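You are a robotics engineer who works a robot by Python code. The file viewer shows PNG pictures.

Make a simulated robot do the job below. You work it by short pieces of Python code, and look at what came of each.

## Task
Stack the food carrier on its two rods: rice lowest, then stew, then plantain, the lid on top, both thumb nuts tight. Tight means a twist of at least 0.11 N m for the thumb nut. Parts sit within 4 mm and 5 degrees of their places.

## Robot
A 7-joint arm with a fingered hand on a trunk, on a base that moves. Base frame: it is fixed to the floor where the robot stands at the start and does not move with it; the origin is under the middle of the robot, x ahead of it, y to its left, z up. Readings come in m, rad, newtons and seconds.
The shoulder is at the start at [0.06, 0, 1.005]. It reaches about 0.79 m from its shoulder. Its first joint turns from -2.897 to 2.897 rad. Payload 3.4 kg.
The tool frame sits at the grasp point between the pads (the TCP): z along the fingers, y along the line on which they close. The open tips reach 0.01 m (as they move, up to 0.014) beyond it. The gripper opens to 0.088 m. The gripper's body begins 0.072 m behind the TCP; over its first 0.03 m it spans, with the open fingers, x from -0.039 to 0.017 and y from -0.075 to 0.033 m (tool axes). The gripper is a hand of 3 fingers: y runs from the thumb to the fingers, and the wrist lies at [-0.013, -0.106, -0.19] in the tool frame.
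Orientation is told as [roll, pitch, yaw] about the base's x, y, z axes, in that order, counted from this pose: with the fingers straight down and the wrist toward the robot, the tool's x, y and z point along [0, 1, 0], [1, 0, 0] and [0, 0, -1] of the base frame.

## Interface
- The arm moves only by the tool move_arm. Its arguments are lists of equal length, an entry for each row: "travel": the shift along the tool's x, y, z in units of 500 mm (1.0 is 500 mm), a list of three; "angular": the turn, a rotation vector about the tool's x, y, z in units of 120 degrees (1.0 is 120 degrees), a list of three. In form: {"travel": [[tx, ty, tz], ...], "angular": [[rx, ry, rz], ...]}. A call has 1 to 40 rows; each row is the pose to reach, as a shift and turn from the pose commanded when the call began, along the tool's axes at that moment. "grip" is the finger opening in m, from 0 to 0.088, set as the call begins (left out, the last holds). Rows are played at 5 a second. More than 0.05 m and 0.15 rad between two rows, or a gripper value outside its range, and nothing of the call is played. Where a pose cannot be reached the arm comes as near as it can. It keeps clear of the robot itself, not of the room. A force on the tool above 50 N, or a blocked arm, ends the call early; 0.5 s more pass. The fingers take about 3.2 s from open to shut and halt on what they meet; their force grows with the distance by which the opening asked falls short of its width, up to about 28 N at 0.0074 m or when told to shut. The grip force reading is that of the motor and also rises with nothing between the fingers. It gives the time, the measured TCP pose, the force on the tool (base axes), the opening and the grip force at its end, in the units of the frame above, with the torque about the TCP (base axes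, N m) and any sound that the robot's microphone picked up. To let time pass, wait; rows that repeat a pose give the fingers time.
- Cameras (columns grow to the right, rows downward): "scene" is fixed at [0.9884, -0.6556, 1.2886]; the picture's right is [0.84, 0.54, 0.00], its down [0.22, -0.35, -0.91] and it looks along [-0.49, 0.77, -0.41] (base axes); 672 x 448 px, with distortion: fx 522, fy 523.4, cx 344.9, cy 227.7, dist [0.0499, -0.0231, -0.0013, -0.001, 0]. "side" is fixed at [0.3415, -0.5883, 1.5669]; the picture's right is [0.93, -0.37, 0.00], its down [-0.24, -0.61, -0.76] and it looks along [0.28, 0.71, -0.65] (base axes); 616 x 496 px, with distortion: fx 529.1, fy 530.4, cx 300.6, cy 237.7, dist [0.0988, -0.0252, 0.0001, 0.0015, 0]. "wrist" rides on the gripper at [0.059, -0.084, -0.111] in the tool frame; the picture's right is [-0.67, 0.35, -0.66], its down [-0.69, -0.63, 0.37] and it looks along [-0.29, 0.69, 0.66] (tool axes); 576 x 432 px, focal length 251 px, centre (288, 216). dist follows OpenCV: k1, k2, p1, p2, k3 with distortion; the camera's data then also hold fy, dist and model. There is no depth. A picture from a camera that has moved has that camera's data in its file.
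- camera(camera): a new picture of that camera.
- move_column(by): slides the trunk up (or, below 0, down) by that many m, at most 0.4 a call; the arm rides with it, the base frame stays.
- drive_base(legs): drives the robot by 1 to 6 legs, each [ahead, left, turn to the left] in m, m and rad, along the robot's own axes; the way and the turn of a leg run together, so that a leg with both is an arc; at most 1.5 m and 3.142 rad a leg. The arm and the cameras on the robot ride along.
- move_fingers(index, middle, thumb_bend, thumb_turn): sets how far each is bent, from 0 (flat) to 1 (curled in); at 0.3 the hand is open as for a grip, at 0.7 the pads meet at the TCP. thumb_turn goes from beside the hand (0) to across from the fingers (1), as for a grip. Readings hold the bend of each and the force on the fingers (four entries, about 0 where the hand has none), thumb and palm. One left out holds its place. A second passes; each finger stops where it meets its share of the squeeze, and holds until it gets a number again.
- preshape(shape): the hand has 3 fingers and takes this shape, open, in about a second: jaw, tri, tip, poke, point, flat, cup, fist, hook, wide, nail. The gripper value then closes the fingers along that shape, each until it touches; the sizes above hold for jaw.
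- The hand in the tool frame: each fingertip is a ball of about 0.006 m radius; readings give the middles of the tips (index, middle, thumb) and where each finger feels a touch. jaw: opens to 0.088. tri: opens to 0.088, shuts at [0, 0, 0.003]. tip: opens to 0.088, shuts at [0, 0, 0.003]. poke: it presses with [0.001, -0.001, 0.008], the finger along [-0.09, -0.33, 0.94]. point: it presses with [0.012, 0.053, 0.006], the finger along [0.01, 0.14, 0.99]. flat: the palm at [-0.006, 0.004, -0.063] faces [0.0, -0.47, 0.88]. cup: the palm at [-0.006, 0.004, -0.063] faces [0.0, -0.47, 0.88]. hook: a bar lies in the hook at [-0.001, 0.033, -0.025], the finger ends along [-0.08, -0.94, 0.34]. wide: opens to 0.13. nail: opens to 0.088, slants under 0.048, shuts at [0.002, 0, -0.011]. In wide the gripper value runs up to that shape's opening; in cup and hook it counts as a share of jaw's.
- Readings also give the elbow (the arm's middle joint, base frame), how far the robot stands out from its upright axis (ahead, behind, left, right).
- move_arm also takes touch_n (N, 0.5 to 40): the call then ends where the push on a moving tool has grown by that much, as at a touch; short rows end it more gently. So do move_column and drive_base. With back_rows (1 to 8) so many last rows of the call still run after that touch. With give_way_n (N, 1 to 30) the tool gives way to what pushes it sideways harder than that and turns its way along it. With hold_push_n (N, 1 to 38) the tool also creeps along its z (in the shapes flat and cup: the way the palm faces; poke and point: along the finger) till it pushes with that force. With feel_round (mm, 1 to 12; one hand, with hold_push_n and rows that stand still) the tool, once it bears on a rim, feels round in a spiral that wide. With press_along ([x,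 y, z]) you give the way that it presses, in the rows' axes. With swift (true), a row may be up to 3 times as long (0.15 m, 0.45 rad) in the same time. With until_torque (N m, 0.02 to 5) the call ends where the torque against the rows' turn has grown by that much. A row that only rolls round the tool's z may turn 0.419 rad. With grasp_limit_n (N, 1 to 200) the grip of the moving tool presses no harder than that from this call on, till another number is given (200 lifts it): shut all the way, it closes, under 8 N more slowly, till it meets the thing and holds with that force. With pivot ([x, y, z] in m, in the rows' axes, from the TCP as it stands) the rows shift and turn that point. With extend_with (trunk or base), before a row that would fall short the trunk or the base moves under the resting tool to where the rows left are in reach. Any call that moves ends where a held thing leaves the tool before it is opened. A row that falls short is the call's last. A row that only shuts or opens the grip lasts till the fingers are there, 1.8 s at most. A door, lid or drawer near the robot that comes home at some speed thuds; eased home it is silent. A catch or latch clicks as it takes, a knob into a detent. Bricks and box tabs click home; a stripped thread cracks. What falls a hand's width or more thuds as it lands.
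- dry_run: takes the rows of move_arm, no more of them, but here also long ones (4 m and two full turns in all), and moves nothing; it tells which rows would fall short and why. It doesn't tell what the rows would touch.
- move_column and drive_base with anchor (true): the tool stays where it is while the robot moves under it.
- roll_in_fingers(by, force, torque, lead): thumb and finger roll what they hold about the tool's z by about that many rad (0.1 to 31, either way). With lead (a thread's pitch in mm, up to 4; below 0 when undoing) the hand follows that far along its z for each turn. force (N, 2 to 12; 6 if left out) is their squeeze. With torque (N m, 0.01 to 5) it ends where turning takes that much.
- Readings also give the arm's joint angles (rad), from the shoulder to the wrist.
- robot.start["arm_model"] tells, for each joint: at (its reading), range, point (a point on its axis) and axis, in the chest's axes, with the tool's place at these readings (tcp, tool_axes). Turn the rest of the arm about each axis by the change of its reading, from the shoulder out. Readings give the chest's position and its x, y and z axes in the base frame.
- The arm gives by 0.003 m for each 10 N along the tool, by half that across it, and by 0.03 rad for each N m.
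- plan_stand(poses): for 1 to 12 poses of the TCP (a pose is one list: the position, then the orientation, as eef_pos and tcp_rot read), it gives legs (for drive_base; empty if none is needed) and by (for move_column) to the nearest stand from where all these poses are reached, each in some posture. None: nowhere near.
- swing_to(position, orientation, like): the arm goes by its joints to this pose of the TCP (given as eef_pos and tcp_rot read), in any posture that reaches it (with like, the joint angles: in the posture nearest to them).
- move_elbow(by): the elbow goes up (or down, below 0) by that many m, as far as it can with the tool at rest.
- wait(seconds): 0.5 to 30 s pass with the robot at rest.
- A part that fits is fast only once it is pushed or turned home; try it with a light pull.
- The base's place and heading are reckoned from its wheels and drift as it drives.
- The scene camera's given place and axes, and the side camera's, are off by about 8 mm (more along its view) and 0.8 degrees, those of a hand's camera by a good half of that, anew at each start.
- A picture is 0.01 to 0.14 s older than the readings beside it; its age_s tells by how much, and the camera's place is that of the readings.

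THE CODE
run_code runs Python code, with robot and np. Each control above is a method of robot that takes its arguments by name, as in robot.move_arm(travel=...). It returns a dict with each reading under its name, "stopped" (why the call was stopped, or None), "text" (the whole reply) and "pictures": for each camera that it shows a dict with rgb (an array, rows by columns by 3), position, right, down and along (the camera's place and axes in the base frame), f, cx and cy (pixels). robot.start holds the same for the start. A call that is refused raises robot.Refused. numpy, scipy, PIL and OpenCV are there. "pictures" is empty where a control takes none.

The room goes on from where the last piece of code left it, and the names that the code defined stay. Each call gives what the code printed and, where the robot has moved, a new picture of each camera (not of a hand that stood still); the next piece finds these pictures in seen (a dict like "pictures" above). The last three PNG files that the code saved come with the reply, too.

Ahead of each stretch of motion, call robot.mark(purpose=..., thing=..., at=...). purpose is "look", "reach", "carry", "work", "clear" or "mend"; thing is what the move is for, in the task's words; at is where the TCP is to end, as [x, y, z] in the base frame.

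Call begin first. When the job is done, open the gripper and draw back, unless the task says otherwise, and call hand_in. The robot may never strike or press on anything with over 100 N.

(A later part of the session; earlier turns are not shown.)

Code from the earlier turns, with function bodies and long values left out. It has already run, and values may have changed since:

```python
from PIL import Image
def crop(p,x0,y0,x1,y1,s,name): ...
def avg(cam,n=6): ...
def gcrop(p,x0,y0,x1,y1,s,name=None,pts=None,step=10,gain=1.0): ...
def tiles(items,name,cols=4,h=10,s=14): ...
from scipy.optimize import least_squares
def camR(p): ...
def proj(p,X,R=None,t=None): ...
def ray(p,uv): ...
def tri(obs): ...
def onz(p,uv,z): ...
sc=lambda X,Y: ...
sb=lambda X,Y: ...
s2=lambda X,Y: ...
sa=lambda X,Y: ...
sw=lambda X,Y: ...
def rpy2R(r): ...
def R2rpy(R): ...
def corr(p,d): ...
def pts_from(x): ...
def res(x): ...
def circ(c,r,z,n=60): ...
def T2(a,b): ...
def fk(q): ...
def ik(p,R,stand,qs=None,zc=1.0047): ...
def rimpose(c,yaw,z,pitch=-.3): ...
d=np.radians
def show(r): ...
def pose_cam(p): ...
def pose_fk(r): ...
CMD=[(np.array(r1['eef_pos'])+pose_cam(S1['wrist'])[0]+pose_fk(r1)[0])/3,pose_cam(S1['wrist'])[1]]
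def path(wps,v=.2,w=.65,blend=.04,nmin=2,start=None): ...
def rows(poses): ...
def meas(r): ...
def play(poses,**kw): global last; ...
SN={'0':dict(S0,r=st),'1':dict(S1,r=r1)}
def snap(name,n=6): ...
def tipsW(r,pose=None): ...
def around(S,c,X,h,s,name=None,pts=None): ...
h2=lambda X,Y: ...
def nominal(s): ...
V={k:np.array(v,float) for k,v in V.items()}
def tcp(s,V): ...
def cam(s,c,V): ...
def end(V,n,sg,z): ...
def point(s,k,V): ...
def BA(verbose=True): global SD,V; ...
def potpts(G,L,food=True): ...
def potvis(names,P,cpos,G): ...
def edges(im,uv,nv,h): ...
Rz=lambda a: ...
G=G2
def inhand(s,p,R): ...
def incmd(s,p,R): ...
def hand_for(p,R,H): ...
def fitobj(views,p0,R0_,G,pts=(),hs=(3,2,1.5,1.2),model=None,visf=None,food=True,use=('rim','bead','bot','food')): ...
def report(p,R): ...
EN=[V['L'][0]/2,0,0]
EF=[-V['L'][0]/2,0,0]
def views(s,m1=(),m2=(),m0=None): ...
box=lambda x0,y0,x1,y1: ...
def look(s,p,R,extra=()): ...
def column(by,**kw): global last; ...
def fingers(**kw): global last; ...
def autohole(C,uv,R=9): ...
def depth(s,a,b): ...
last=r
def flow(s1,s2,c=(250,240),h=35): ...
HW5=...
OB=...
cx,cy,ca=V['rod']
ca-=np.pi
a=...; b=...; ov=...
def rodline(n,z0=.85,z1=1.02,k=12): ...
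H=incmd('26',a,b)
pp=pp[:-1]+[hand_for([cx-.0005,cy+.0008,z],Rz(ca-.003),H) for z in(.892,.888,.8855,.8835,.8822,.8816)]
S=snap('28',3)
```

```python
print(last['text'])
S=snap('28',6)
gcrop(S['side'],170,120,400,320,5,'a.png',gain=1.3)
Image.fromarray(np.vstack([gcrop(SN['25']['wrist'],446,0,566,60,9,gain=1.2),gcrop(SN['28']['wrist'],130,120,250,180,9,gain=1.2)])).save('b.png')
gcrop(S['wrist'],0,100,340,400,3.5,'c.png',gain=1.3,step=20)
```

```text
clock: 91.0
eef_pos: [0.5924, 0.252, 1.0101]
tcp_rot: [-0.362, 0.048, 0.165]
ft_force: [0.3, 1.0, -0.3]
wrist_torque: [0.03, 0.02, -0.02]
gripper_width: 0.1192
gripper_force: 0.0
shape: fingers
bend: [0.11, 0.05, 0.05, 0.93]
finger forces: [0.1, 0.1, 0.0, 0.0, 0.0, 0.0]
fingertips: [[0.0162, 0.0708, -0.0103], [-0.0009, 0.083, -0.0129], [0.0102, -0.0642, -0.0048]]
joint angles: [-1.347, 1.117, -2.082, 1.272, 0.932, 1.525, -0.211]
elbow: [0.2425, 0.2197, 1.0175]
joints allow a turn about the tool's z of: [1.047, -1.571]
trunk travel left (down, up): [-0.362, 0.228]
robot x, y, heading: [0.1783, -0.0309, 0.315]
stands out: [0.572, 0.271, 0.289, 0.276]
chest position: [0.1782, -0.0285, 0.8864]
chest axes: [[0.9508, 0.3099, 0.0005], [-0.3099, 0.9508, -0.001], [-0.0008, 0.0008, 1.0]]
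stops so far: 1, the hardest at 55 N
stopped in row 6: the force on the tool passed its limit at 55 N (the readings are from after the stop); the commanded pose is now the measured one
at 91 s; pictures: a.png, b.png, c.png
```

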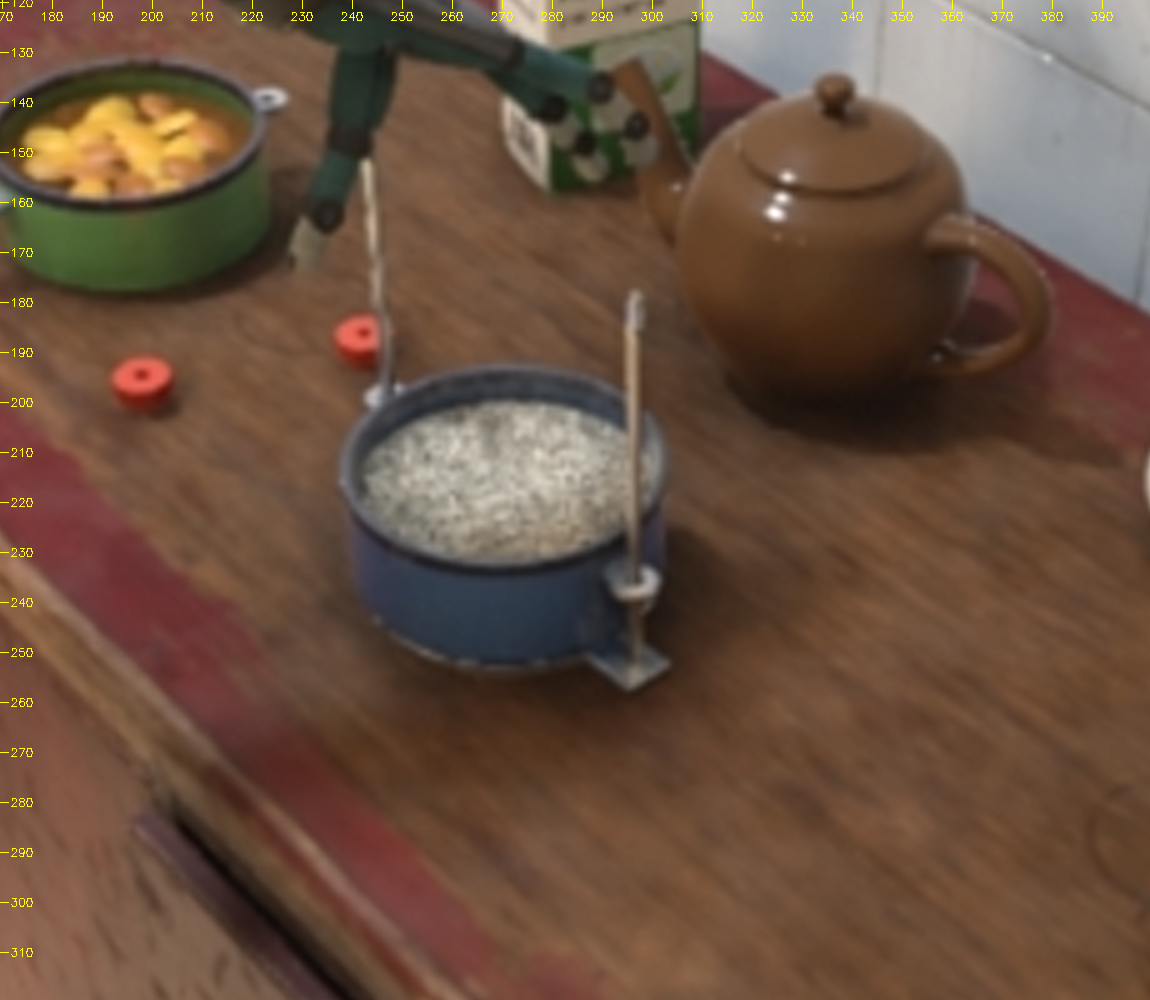

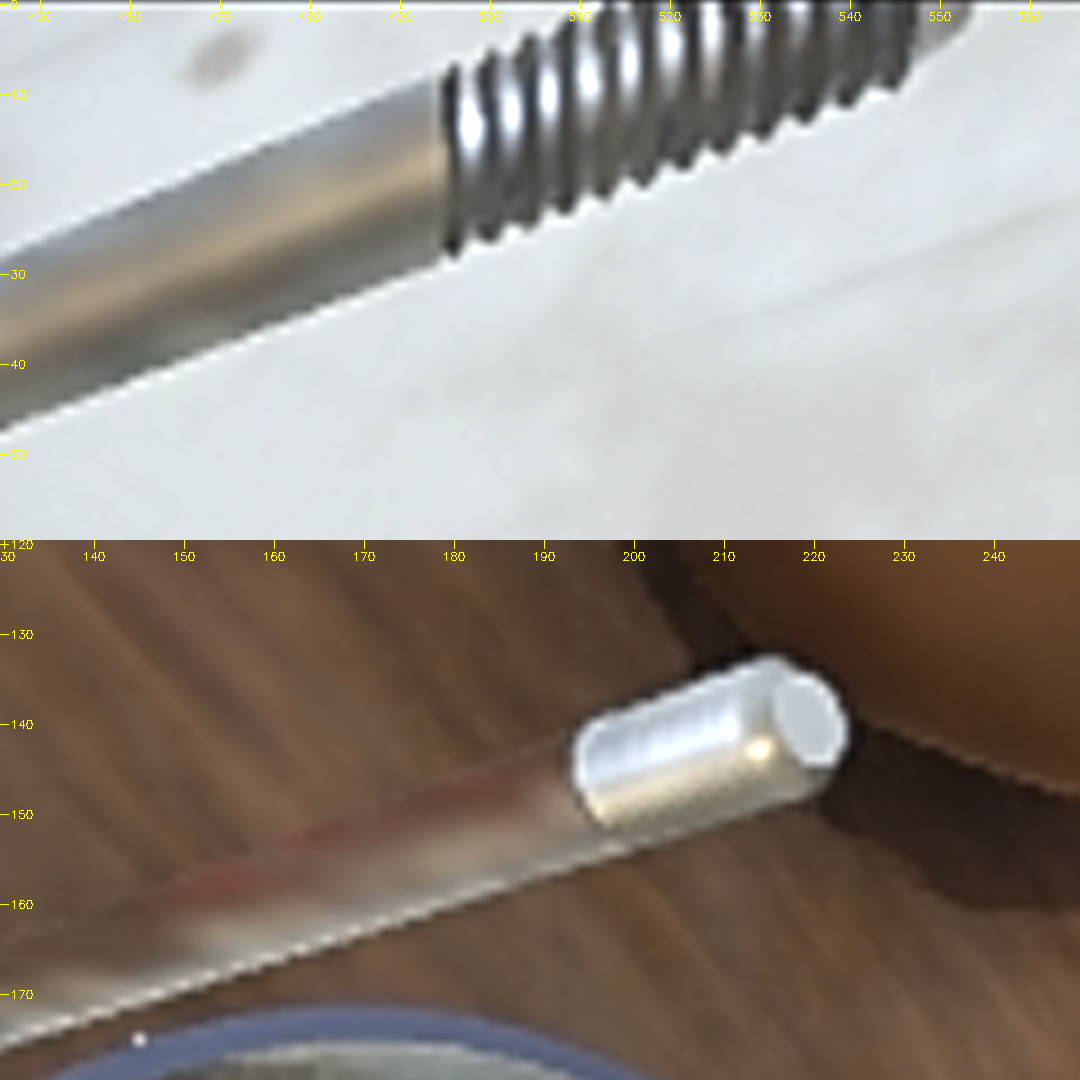

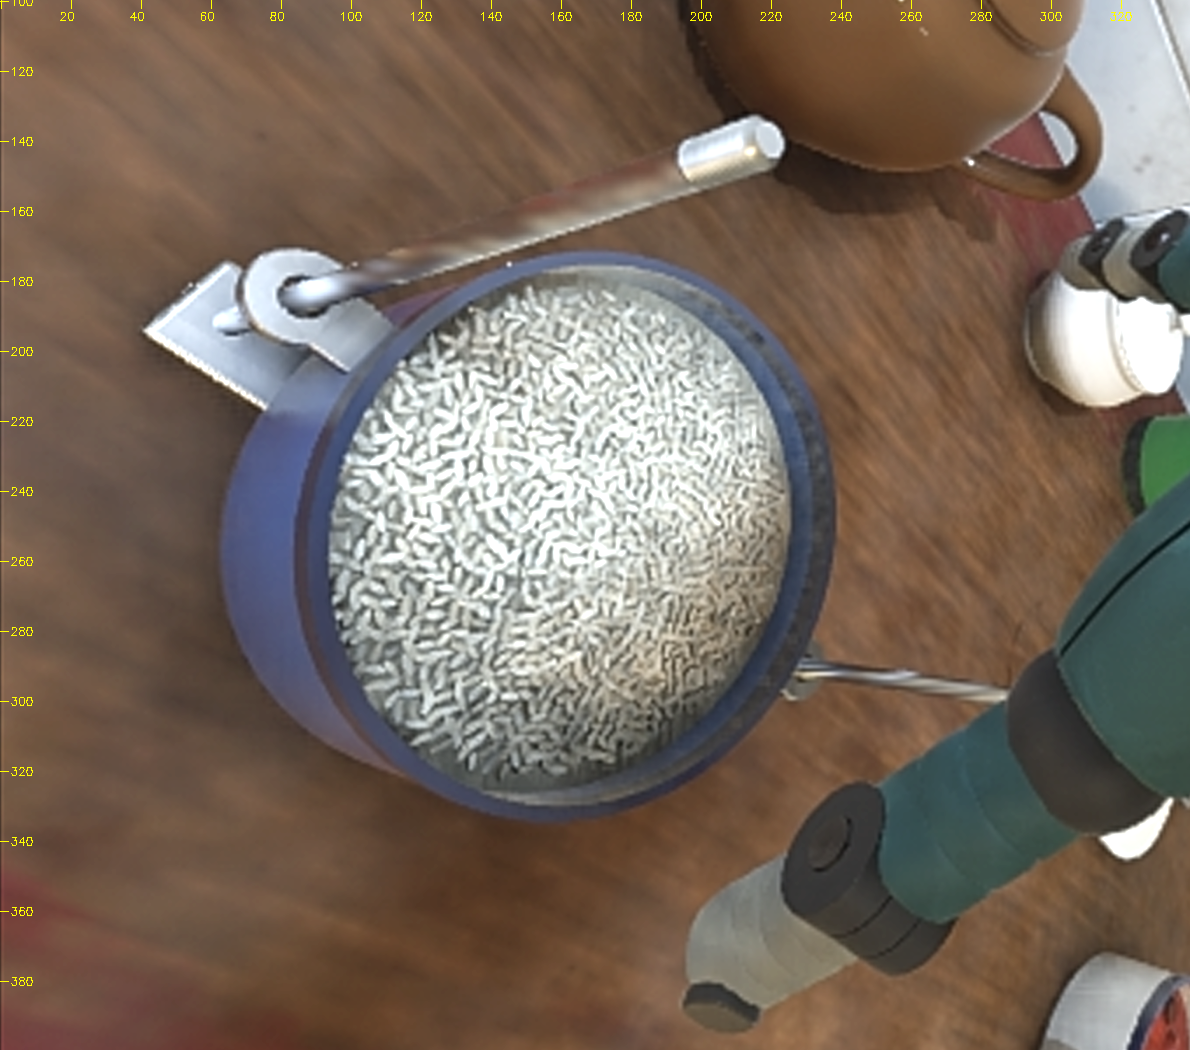

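```python
def rodpt(key,sg,z): return lambda s,W:end(W,key,sg,W[z][0])
OB=[(s,c,rodpt('rodA',-1 if k[3]=='N' else 1,'zt' if k.endswith('top') else 'zb'),uv,sg) if isinstance(k,str) and k.startswith('rod') else (s,c,k,uv,sg) for s,c,k,uv,sg in OB]
V['rodA']=V['rod'].copy()
OB+=[('27','wrist',rodpt('rodA',1,'zt'),(220.2,135.0),.4),('26','wrist',rodpt('rodA',1,'zb'),(79.6,185.4),.6)]
S=SN['28']
new=[('wrist','rodF_top',(219.6,139.4)),('wrist','rodF_bot',(64.7,191.2)),('scene','rodN_top',(423.7,154.0)),('scene','rodF_top',(429.3,131.0)),('scene','rodN_bot',(418.3,246.4)),('side','rodN_top',(296.6,178.6)),('side','rodN_bot',(296.5,252))]
its=[(S[c],*uv) for c,k,uv in new]
for s in('26','27','28'):
    uv=proj(cam(s,'wrist',V),point(s,'st2',V));its.append((SN[s]['wrist'],*uv));print(uv)
tiles(its,'a.png',cols=5,h=9,s=14)
```

```text
[303.7107 401.0852]
[309.6504 406.2808]
[310.8239 411.2917]
at 91 s; pictures: a.png
```

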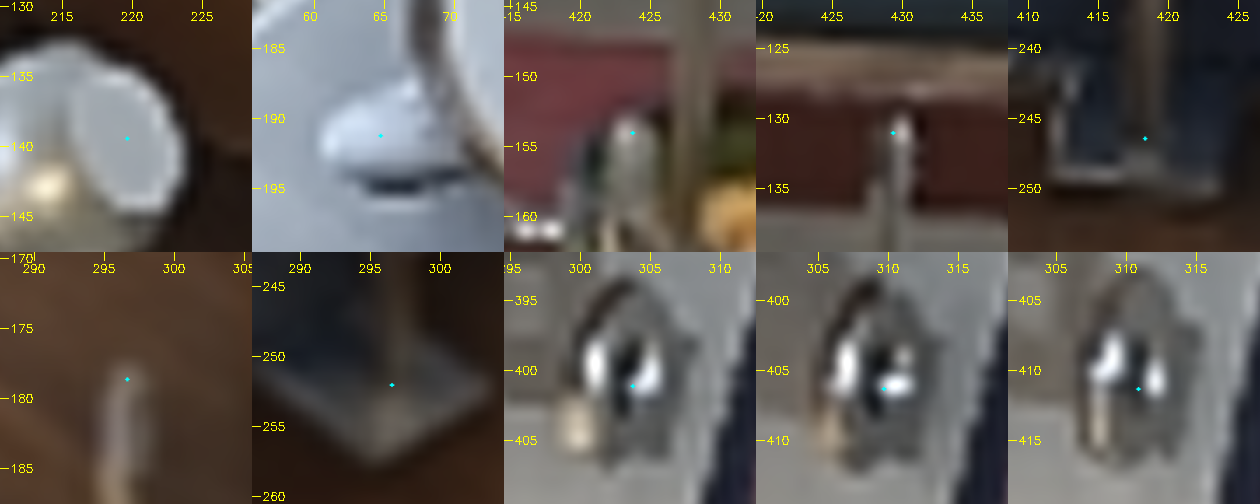

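```python
OB+=[('28','wrist','rodF_top',(219.6,139.5),.4),('28','wrist','rodF_bot',(64.7,191.2),.7),('28','scene','rodN_top',(423.7,153.9),.25),('28','scene','rodF_top',(429.4,131.0),.3),('28','scene','rodN_bot',(418.3,246.4),.4),('28','side','rodN_top',(296.6,178.6),.25),('28','side','rodN_bot',(296.5,251.8),.4)]
BA(False);print(V['rod'],SD['rod'],V['rodA'],V['zt'],V['st'],V['ze'],V['L'])
cx,cy,ca=V['rod'];ca-=np.pi
robot.mark(purpose='clear',thing='rice pot',at=(CMD[0]+[0,0,.06]).tolist())
CMD[0],CMD[1]=tcp('28',V)
r=column(0.06)
ps=np.r_[V['st'][:2],V['ze']];yawE=V['st'][2]-np.pi+d(86);RE=rpy2R([-.36,.11,yawE]);fw=np.array([np.cos(yawE),np.sin(yawE),0]);lf=np.array([-fw[1],fw[0],0])
pE=ps-fw*.0205+lf*.001+[0,0,.004]
robot.mark(purpose='reach',thing='stew pot',at=pE.tolist())
r=fingers(index=0.10,middle=0.13,thumb_bend=0.5,thumb_turn=1.0)
pp=path([([.63,.03,1.06],rpy2R([-.36,.08,.2])),(pE+[0,0,.09],RE),(pE+[0,0,.028],RE)],v=.2)
t=robot.dry_run(**rows(pp))['text'];print(t)
if t.startswith('every row'):
    r=play(pp);S=snap('29',4);print(r['fingertips'],r['elbow'])
    print('tips rel pot (fw,left,depth)',[np.round([(t-ps)@fw,(t-ps)@lf,ps[2]+G['zr']-t[2]],4) for t in [point('29','tip%d'%i,V) for i in range(3)]])
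    C=cam('29','wrist',V);E=np.array([point('29',k,V) for k in('st1','st2','li1','li2')]);print(proj(C,E))
    gcrop(S['wrist'],100,60,420,380,3.5,'a.png',gain=1.2,step=20,pts=proj(C,np.vstack([circ(ps,G['ro'],ps[2]+G['zr']),E])))
    tiles([(C,*uv) for uv in proj(C,E)],'b.png',h=12,s=12)
```

```text
chi2 62.14597260683341 280
[0.6051 0.2517 1.9235] [0.0005 0.0005 0.0036] [0.6082 0.2486 1.871 ] [1.0206] [ 0.6893 -0.2068  1.8944] [0.8753] [0.1664]
stopped None; clock 92.5; eef_pos [0.5936, 0.2526, 1.0674]; tcp_rot [-0.36, 0.051, 0.165]; ft_force [-0.4, 0.8, -0.4]; wrist_torque [0.0, -0.03, 0.05]; gripper_width 0.1247; gripper_force 0.1; bend [0.07, 0.08, 0.02, 0.95]; finger forces [0.0, 0.1, 0.0, 0.0, 0.1, 0.0]; joint angles [-1.347, 1.126, -2.086, 1.279, 0.941, 1.527, -0.216]; chest position [0.1769, -0.0282, 0.9468]; {'stops so far': '1, the hardest at 55 N'}
stopped None; clock 93.9; eef_pos [0.5936, 0.2526, 1.0677]; tcp_rot [-0.36, 0.051, 0.165]; ft_force [0.0, 0.7, 0.4]; wrist_torque [0.01, 0.02, 0.01]; gripper_width 0.094; gripper_force 0.1; bend [0.12, 0.13, 0.33, 1.0]; finger forces [0.0, 0.1, 0.0, 0.0, 0.0, 0.0]; joint angles [-1.346, 1.126, -2.087, 1.279, 0.941, 1.527, -0.216]; chest position [0.1769, -0.0283, 0.9468]; {'mean force': [-0.2, 0.02, 0.21], 'stops so far': '1, the hardest at 55 N'}
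[[0.0074, 0.069, -0.009], [-0.0089, 0.0739, -0.0041], [-0.0009, -0.039, 0.0028]]
every row is in reach
fingertips at the last pose, as now bent (base frame): [[0.733, -0.182, 0.902], [0.743, -0.197, 0.903], [0.632, -0.221, 0.907]]
stopped None; clock 98.5; eef_pos [0.6702, -0.209, 0.9037]; tcp_rot [-0.362, 0.121, 0.259]; ft_force [0.2, -0.2, 0.7]; wrist_torque [-0.05, 0.01, 0.0]; gripper_width 0.0961; gripper_force 0.1; bend [0.1, 0.13, 0.33, 1.0]; finger forces [0.0, 0.0, 0.0, 0.0, 0.1, 0.0]; joint angles [-0.325, 0.56, -1.372, 1.815, 1.084, 0.808, -1.566]; chest position [0.1775, -0.028, 0.9489]; {"joints allow a turn about the tool's z of": [3.142, -1.745], 'stops so far': '1, the hardest at 55 N'}
cmd [ 0.6692 -0.211   0.9073] [-0.36    0.11    0.2538] fk [ 0.6703 -0.2083  0.9049] 
[[0.0078, 0.0713, -0.0093], [-0.0089, 0.0739, -0.0041], [-0.0009, -0.039, 0.0028]] [0.3728, 0.0452, 1.1642]
tips rel pot (fw,left,depth) [array([ 0.0522,  0.0136, -0.0141]), array([ 0.055 , -0.0038, -0.0148]), array([-0.0582,  0.0005, -0.0192])]
[[307.1754 305.1044]
 [189.3406 139.1974]
 [326.7743 154.9021]
 [267.5016   2.1186]]
at 98 s; pictures: scene, wrist, side, a.png, b.png
```

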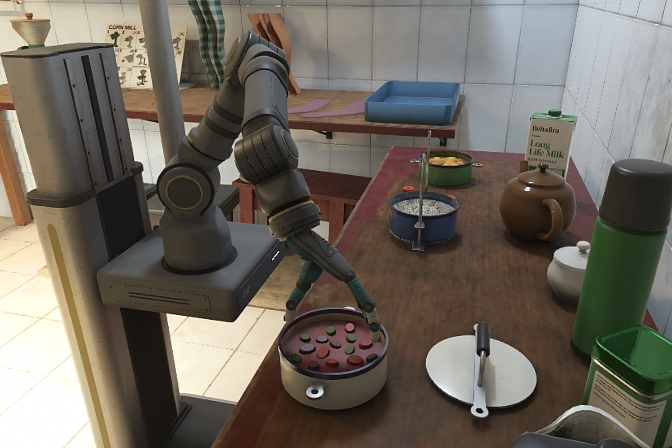

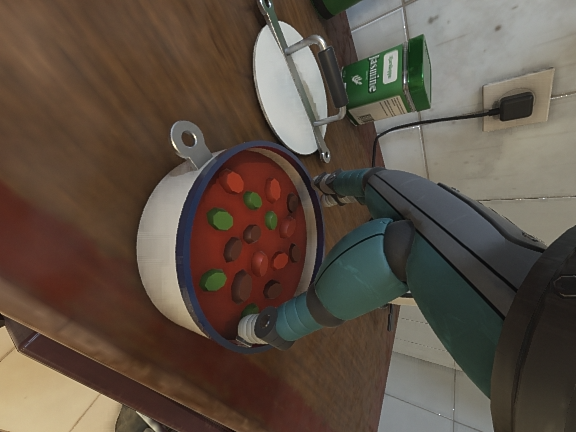

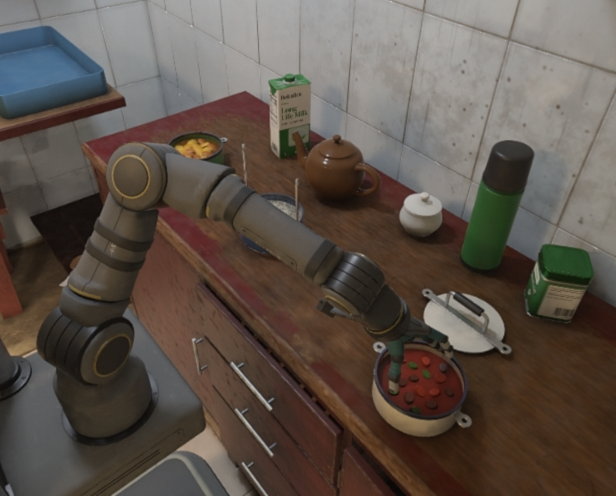

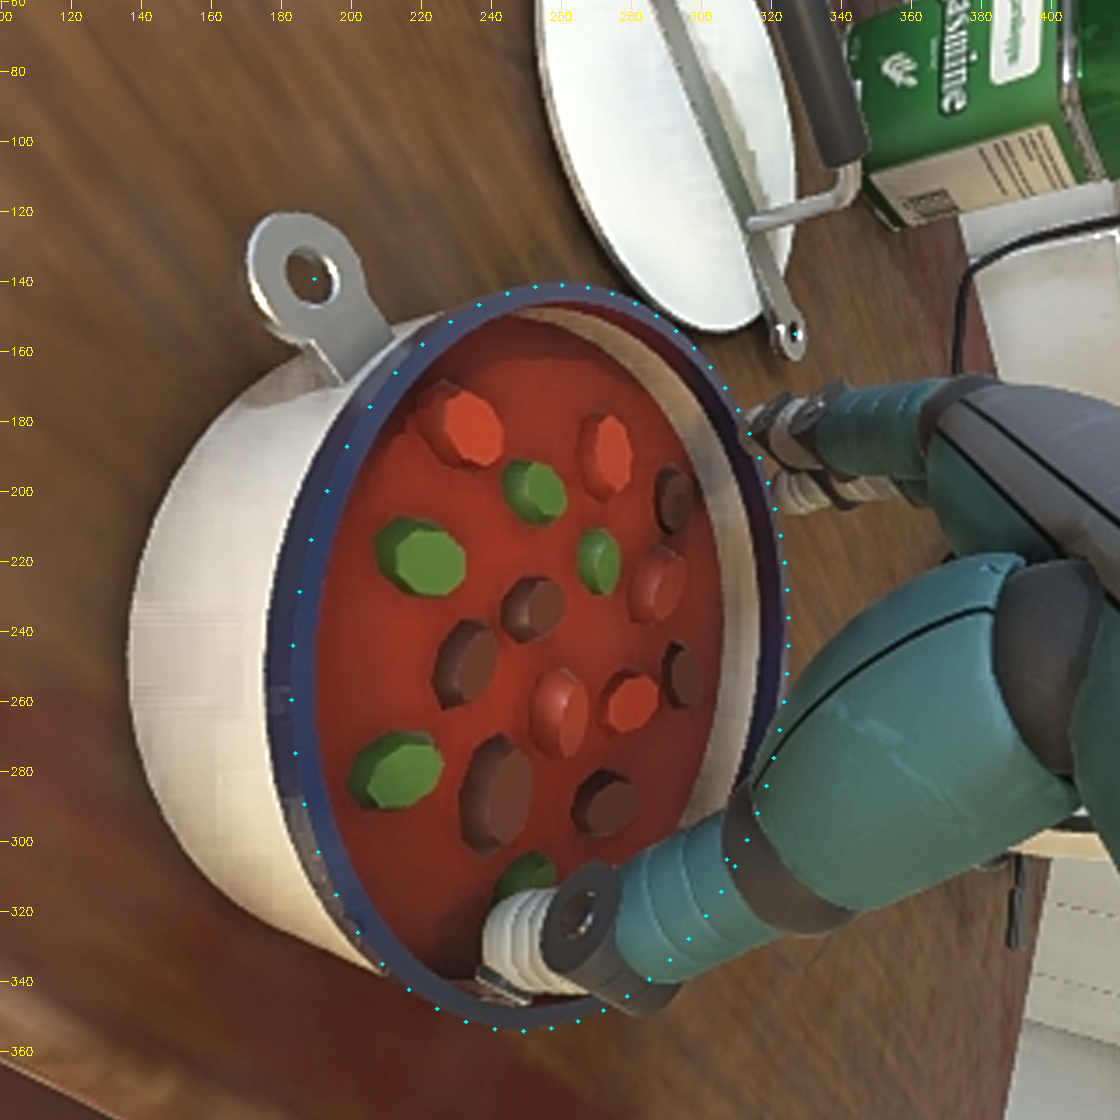

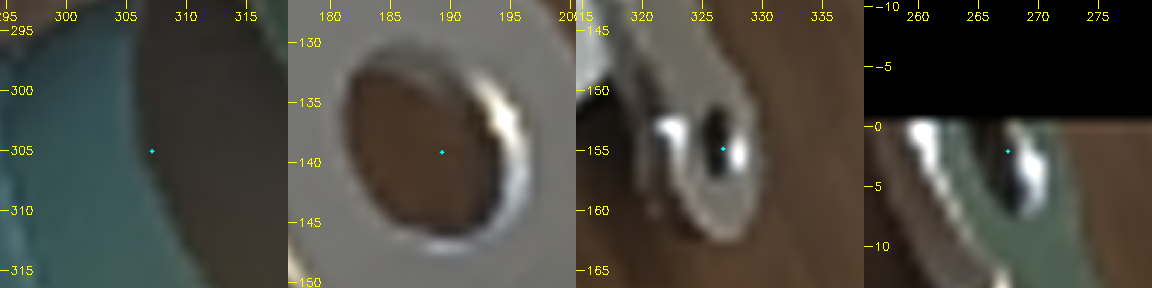

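```python
OB+=[('29','wrist','st2',(188.7,138.7),.5),('29','wrist','li1',(326.6,154.6),.4),('29','wrist','li2',(267.9,2.6),.5)]
BA(False);print(V['st'],V['ze'],V['li'],V['zl'],V['T29'])
ps=np.r_[V['st'][:2],V['ze']]
CMD[0],CMD[1]=tcp('29',V)
r=fingers(thumb_bend=0.57,thumb_turn=1.0)
def entry(tips,pc,yaw,dep=(.0085,.0095,.008),rad=.0568):
    fw=np.array([np.cos(yaw),np.sin(yaw),0]);lf=np.array([-fw[1],fw[0],0]);tips=np.array(tips)
    def f(x):
        T=x[:3]+tips@rpy2R([x[3],x[4],yaw]).T-pc
        return np.r_[(G['zr']-T[:,2])-dep,np.linalg.norm(T[:2,:2],axis=1).max()-rad,((T[0]+T[1])/2)@lf-.0015,(x[3]+.35)*.02]
    x=least_squares(f,np.r_[pc,-.35,.1]).x;R=rpy2R([x[3],x[4],yaw]);T=x[:3]+tips@R.T-pc
    print('entry',x,[np.round([t@fw,t@lf,G['zr']-t[2]],4) for t in T])
    return x[:3],R
pE,RE=entry(r['fingertips'],ps,yawE)
```

```text
chi2 65.03908048248937 292
[ 0.6893 -0.2067  1.8947] [0.8752] [ 0.8482 -0.1042  1.8892] [0.8438] [-0.     -0.0001  0.0002  0.      0.0001  0.0003]
stopped None; clock 99.3; eef_pos [0.6702, -0.2091, 0.9037]; tcp_rot [-0.362, 0.121, 0.259]; ft_force [-0.3, 0.0, 0.2]; wrist_torque [0.01, -0.01, -0.04]; gripper_width 0.0911; gripper_force 0.0; bend [0.1, 0.13, 0.33, 1.0]; finger forces [0.0, 0.0, 0.1, 0.0, 0.0, 0.1]; joint angles [-0.325, 0.56, -1.372, 1.815, 1.084, 0.808, -1.566]; chest position [0.1775, -0.0281, 0.9489]; {'mean force': [-0.06, 0.0, -0.12], 'stops so far': '1, the hardest at 55 N'}
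[[0.0078, 0.0713, -0.0093], [-0.0089, 0.0739, -0.0041], [-0.0027, -0.034, 0.0035]]
entry [ 0.672  -0.2113  0.8789 -0.3247  0.0936] [array([0.0537, 0.0102, 0.0091]), array([ 0.0563, -0.0072,  0.0089]), array([-0.0519, -0.0038,  0.008 ])]
at 99 s; pictures: scene, wrist, side
```

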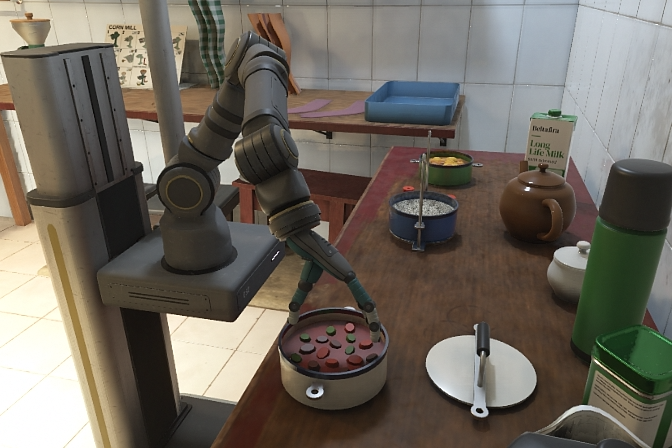

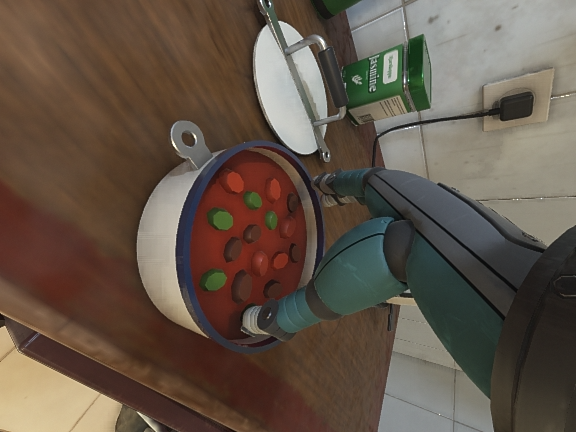

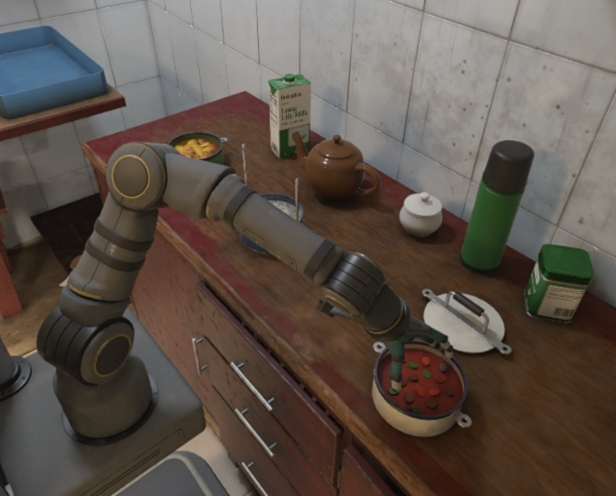

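```python
RE=rpy2R([-.35,.1,yawE]);pE=ps-fw*.0182+lf*.0022+[0,0,.0032]
robot.mark(purpose='reach',thing='stew pot',at=pE.tolist())
r=play(path([(pE-fw*.0013+[0,0,.019],RE),(pE-fw*.0013+[0,0,.005],RE),(pE,RE)],v=.025,blend=.003));print(r['fingertips'])
if r['stopped'] is None and max(r['finger forces'])<5:
    r=fingers(index=0.075,middle=0.085,thumb_bend=0.0,thumb_turn=1.0)
S=snap('30',3)
print('tips rel pot (fw,left,depth)',[np.round([(t-ps)@fw,(t-ps)@lf,ps[2]+G['zr']-t[2]],4) for t in [point('30','tip%d'%i,V) for i in range(3)]])
gcrop(S['wrist'],100,80,400,400,3.5,'a.png',gain=1.2,step=20);around(S,'scene',ps,75,7,'b.png')
```

```text
stopped None; clock 101.1; eef_pos [0.6708, -0.2094, 0.8784]; tcp_rot [-0.343, 0.096, 0.25]; ft_force [-0.7, 0.0, -0.3]; wrist_torque [-0.02, 0.0, 0.02]; gripper_width 0.0911; gripper_force 0.1; bend [0.1, 0.13, 0.33, 1.0]; finger forces [0.1, 0.1, 0.0, 0.0, 0.1, 0.0]; joint angles [-0.271, 0.555, -1.292, 1.864, 1.161, 0.749, -1.634]; chest position [0.1775, -0.0281, 0.9489]; {"joints allow a turn about the tool's z of": [3.142, -1.92], 'stops so far': '1, the hardest at 55 N'}
cmd [ 0.6711 -0.2091  0.8784] [-0.35    0.1     0.2538] fk [ 0.6701 -0.2082  0.8801] 
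[[0.0078, 0.0713, -0.0093], [-0.0089, 0.0739, -0.0041], [-0.0027, -0.034, 0.0035]]
stopped None; clock 102.2; eef_pos [0.6716, -0.2093, 0.8794]; tcp_rot [-0.343, 0.093, 0.252]; ft_force [0.2, 0.2, 0.6]; wrist_torque [0.05, -0.28, 0.08]; gripper_width 0.101; gripper_force 17.5; bend [0.1, 0.14, 0.32, 0.97]; finger forces [4.6, 13.3, 0.0, 0.0, 17.5, 0.0]; joint angles [-0.269, 0.552, -1.286, 1.866, 1.168, 0.744, -1.639]; chest position [0.1774, -0.028, 0.9489]; {'mean force': [0.58, 0.05, 0.59], 'touch': [[0.0121, 0.0768, -0.0091], [-0.0122, 0.0771, -0.001], [0.0077, -0.0512, 0.0078]], 'stops so far': '1, the hardest at 55 N'}
[[0.0076, 0.0707, -0.0104], [-0.0088, 0.0723, -0.0015], [0.0049, -0.0443, 0.003]]
tips rel pot (fw,left,depth) [array([0.0527, 0.0132, 0.0073]), array([ 0.054 , -0.0053,  0.0103]), array([-0.0629,  0.0063,  0.0083])]
at 102 s; pictures: scene, wrist, side, a.png, b.png
```

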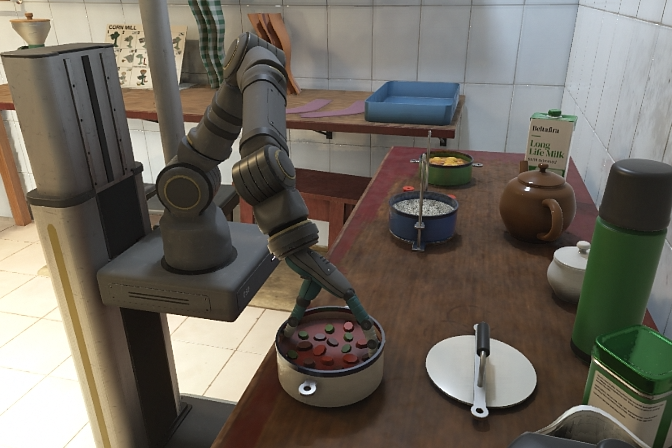

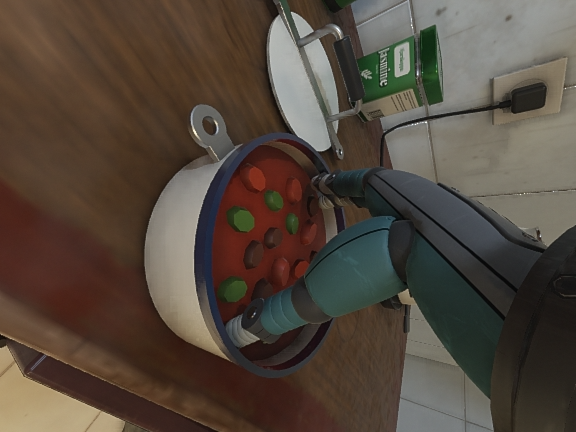

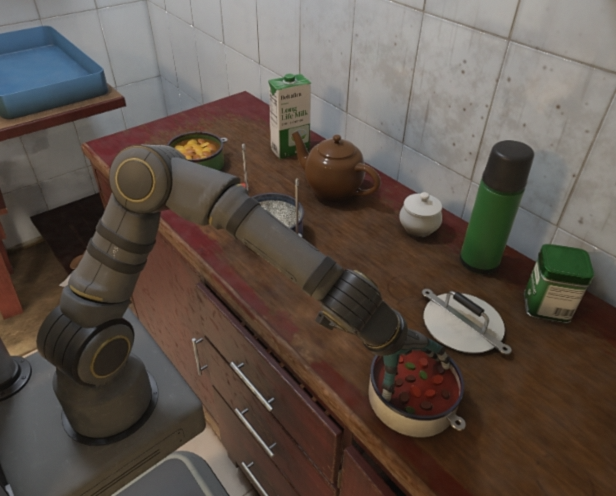

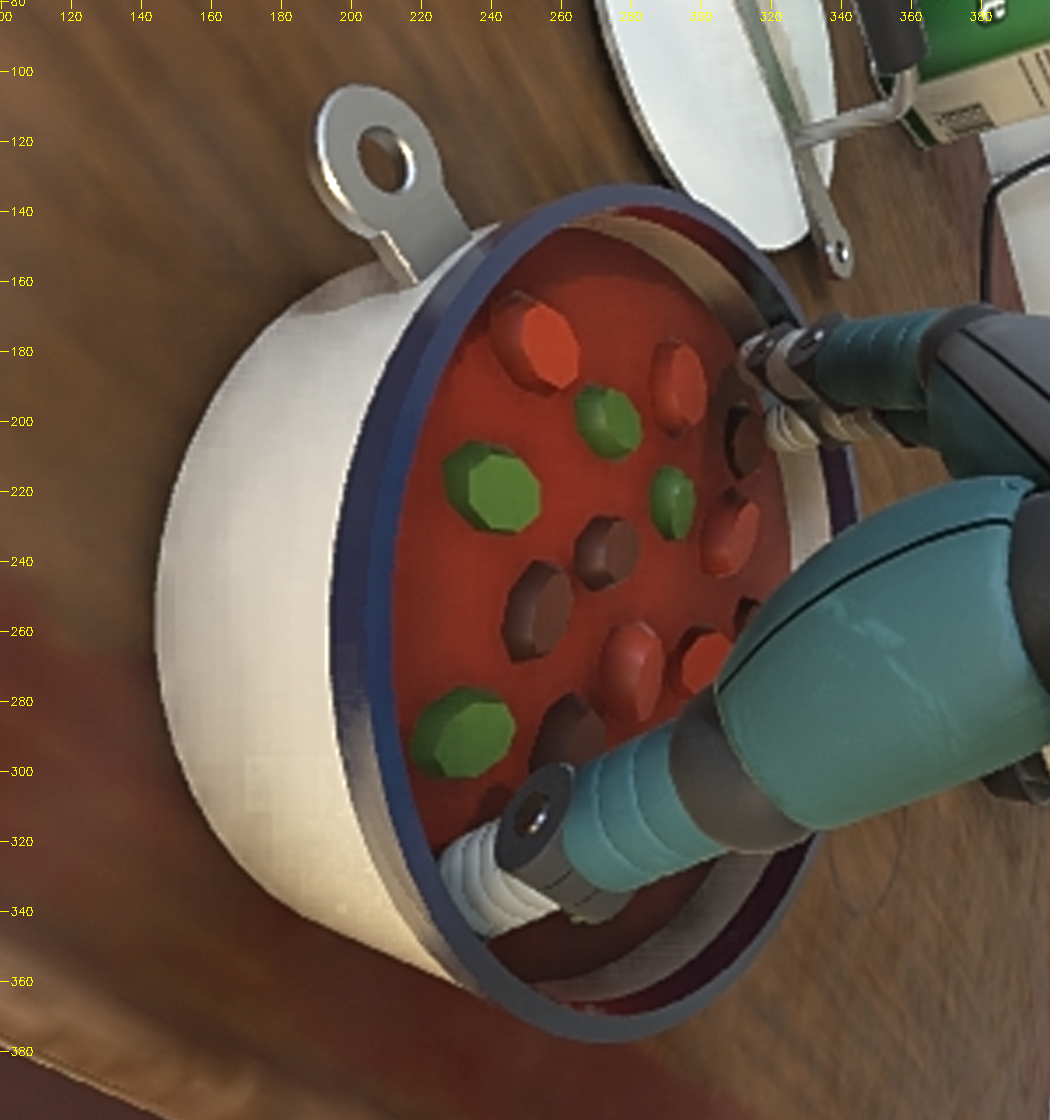

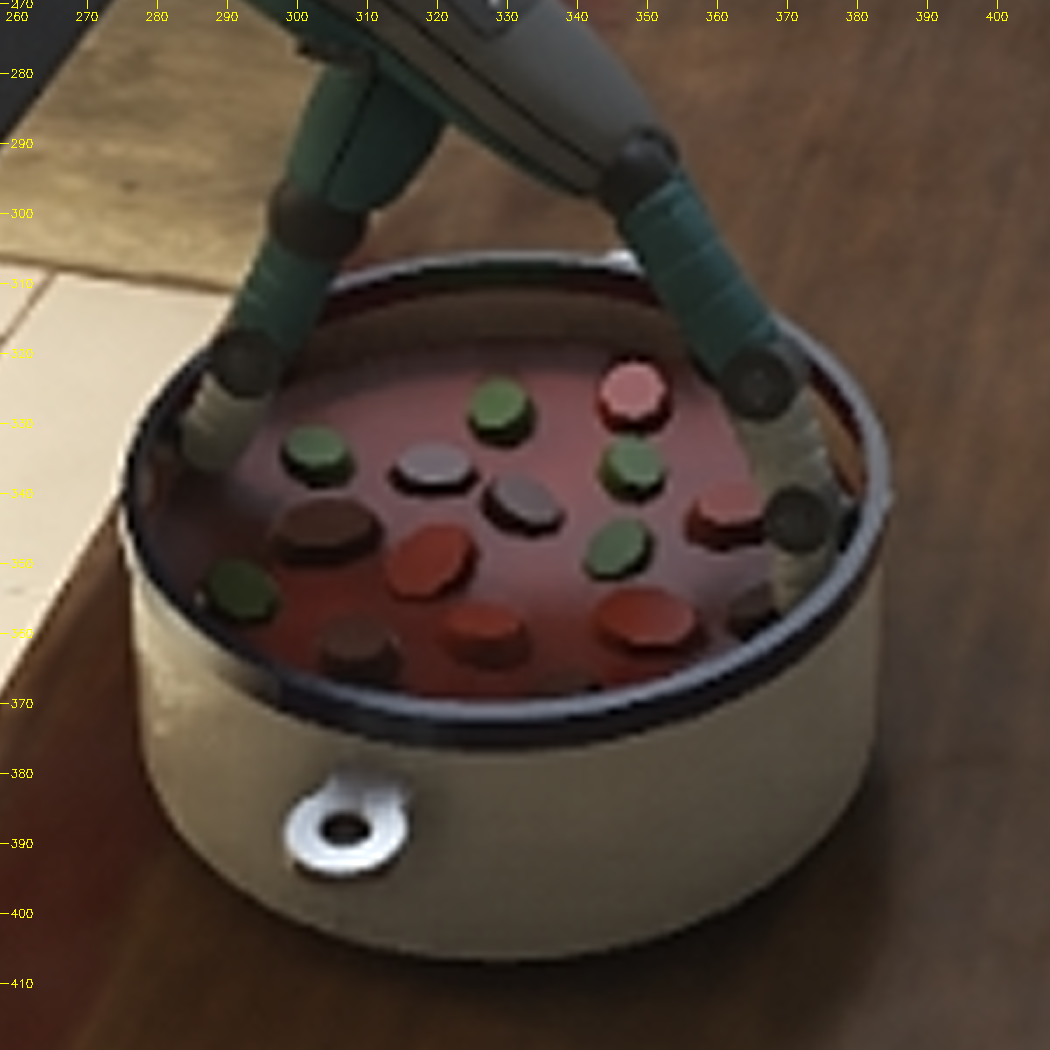

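```python
r=fingers(index=0.04,middle=0.06,thumb_bend=0.0,thumb_turn=1.0)
S=snap('31',2)
robot.mark(purpose='carry',thing='stew pot',at=[cx-.017,cy-.005,.937])
r=play(path([(CMD[0]+[.003,.001,.016],CMD[1])],v=.025));print(r['fingertips'])
S=snap('32',3)
print(flow('31','32',(280,200),25),flow('31','32',(255,240),25))
Image.fromarray(np.hstack([gcrop(SN[s]['wrist'],130,90,400,400,2.5,gain=1.2,step=20) for s in('31','32')])).save('a.png');around(S,'scene',ps,75,7,'b.png');around(S,'side',ps,75,7,'c.png')
```

```text
stopped None; clock 103.6; eef_pos [0.6696, -0.2104, 0.8803]; tcp_rot [-0.342, 0.11, 0.255]; ft_force [-0.1, -2.0, 4.6]; wrist_torque [0.0, 0.18, 0.11]; gripper_width 0.1013; gripper_force 19.6; bend [0.09, 0.14, 0.32, 0.9]; finger forces [9.6, 9.7, 0.0, 0.0, 18.8, 0.1]; joint angles [-0.265, 0.565, -1.292, 1.85, 1.148, 0.763, -1.621]; chest position [0.1773, -0.0282, 0.9489]; {'mean force': [-0.29, -1.54, 3.36], 'touch': [[0.0116, 0.0782, -0.0108], [-0.012, 0.0782, -0.0067], [0.0135, -0.05, 0.0078]], 'stops so far': '1, the hardest at 55 N'}
[[0.0079, 0.0717, -0.0114], [-0.0076, 0.0723, -0.0036], [0.0095, -0.043, 0.0022]]
stopped None; clock 105.3; eef_pos [0.6738, -0.2084, 0.896]; tcp_rot [-0.345, 0.099, 0.251]; ft_force [1.3, -1.3, -4.8]; wrist_torque [-0.08, 0.04, 0.02]; gripper_width 0.1014; gripper_force 22.5; bend [0.08, 0.15, 0.32, 0.91]; finger forces [9.5, 12.6, 0.1, 0.1, 22.0, 0.0]; joint angles [-0.288, 0.552, -1.321, 1.824, 1.112, 0.784, -1.576]; chest position [0.1778, -0.0282, 0.9489]; {'touch': [[0.0083, 0.0799, -0.0114], [-0.0102, 0.0779, -0.0077], [0.0223, -0.0477, 0.0052]], "joints allow a turn about the tool's z of": [3.142, -1.745], 'stops so far': '1, the hardest at 55 N'}
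cmd [ 0.6741 -0.2081  0.8944] [-0.35    0.1     0.2538] fk [ 0.6739 -0.2071  0.8954] 
[[0.0093, 0.0727, -0.0119], [-0.008, 0.0718, -0.0032], [0.0184, -0.0424, 0.0012]]
[-0.97 -6.76] [-4.54 -8.27]
at 105 s; pictures: scene, wrist, side, a.png, b.png, c.png
```

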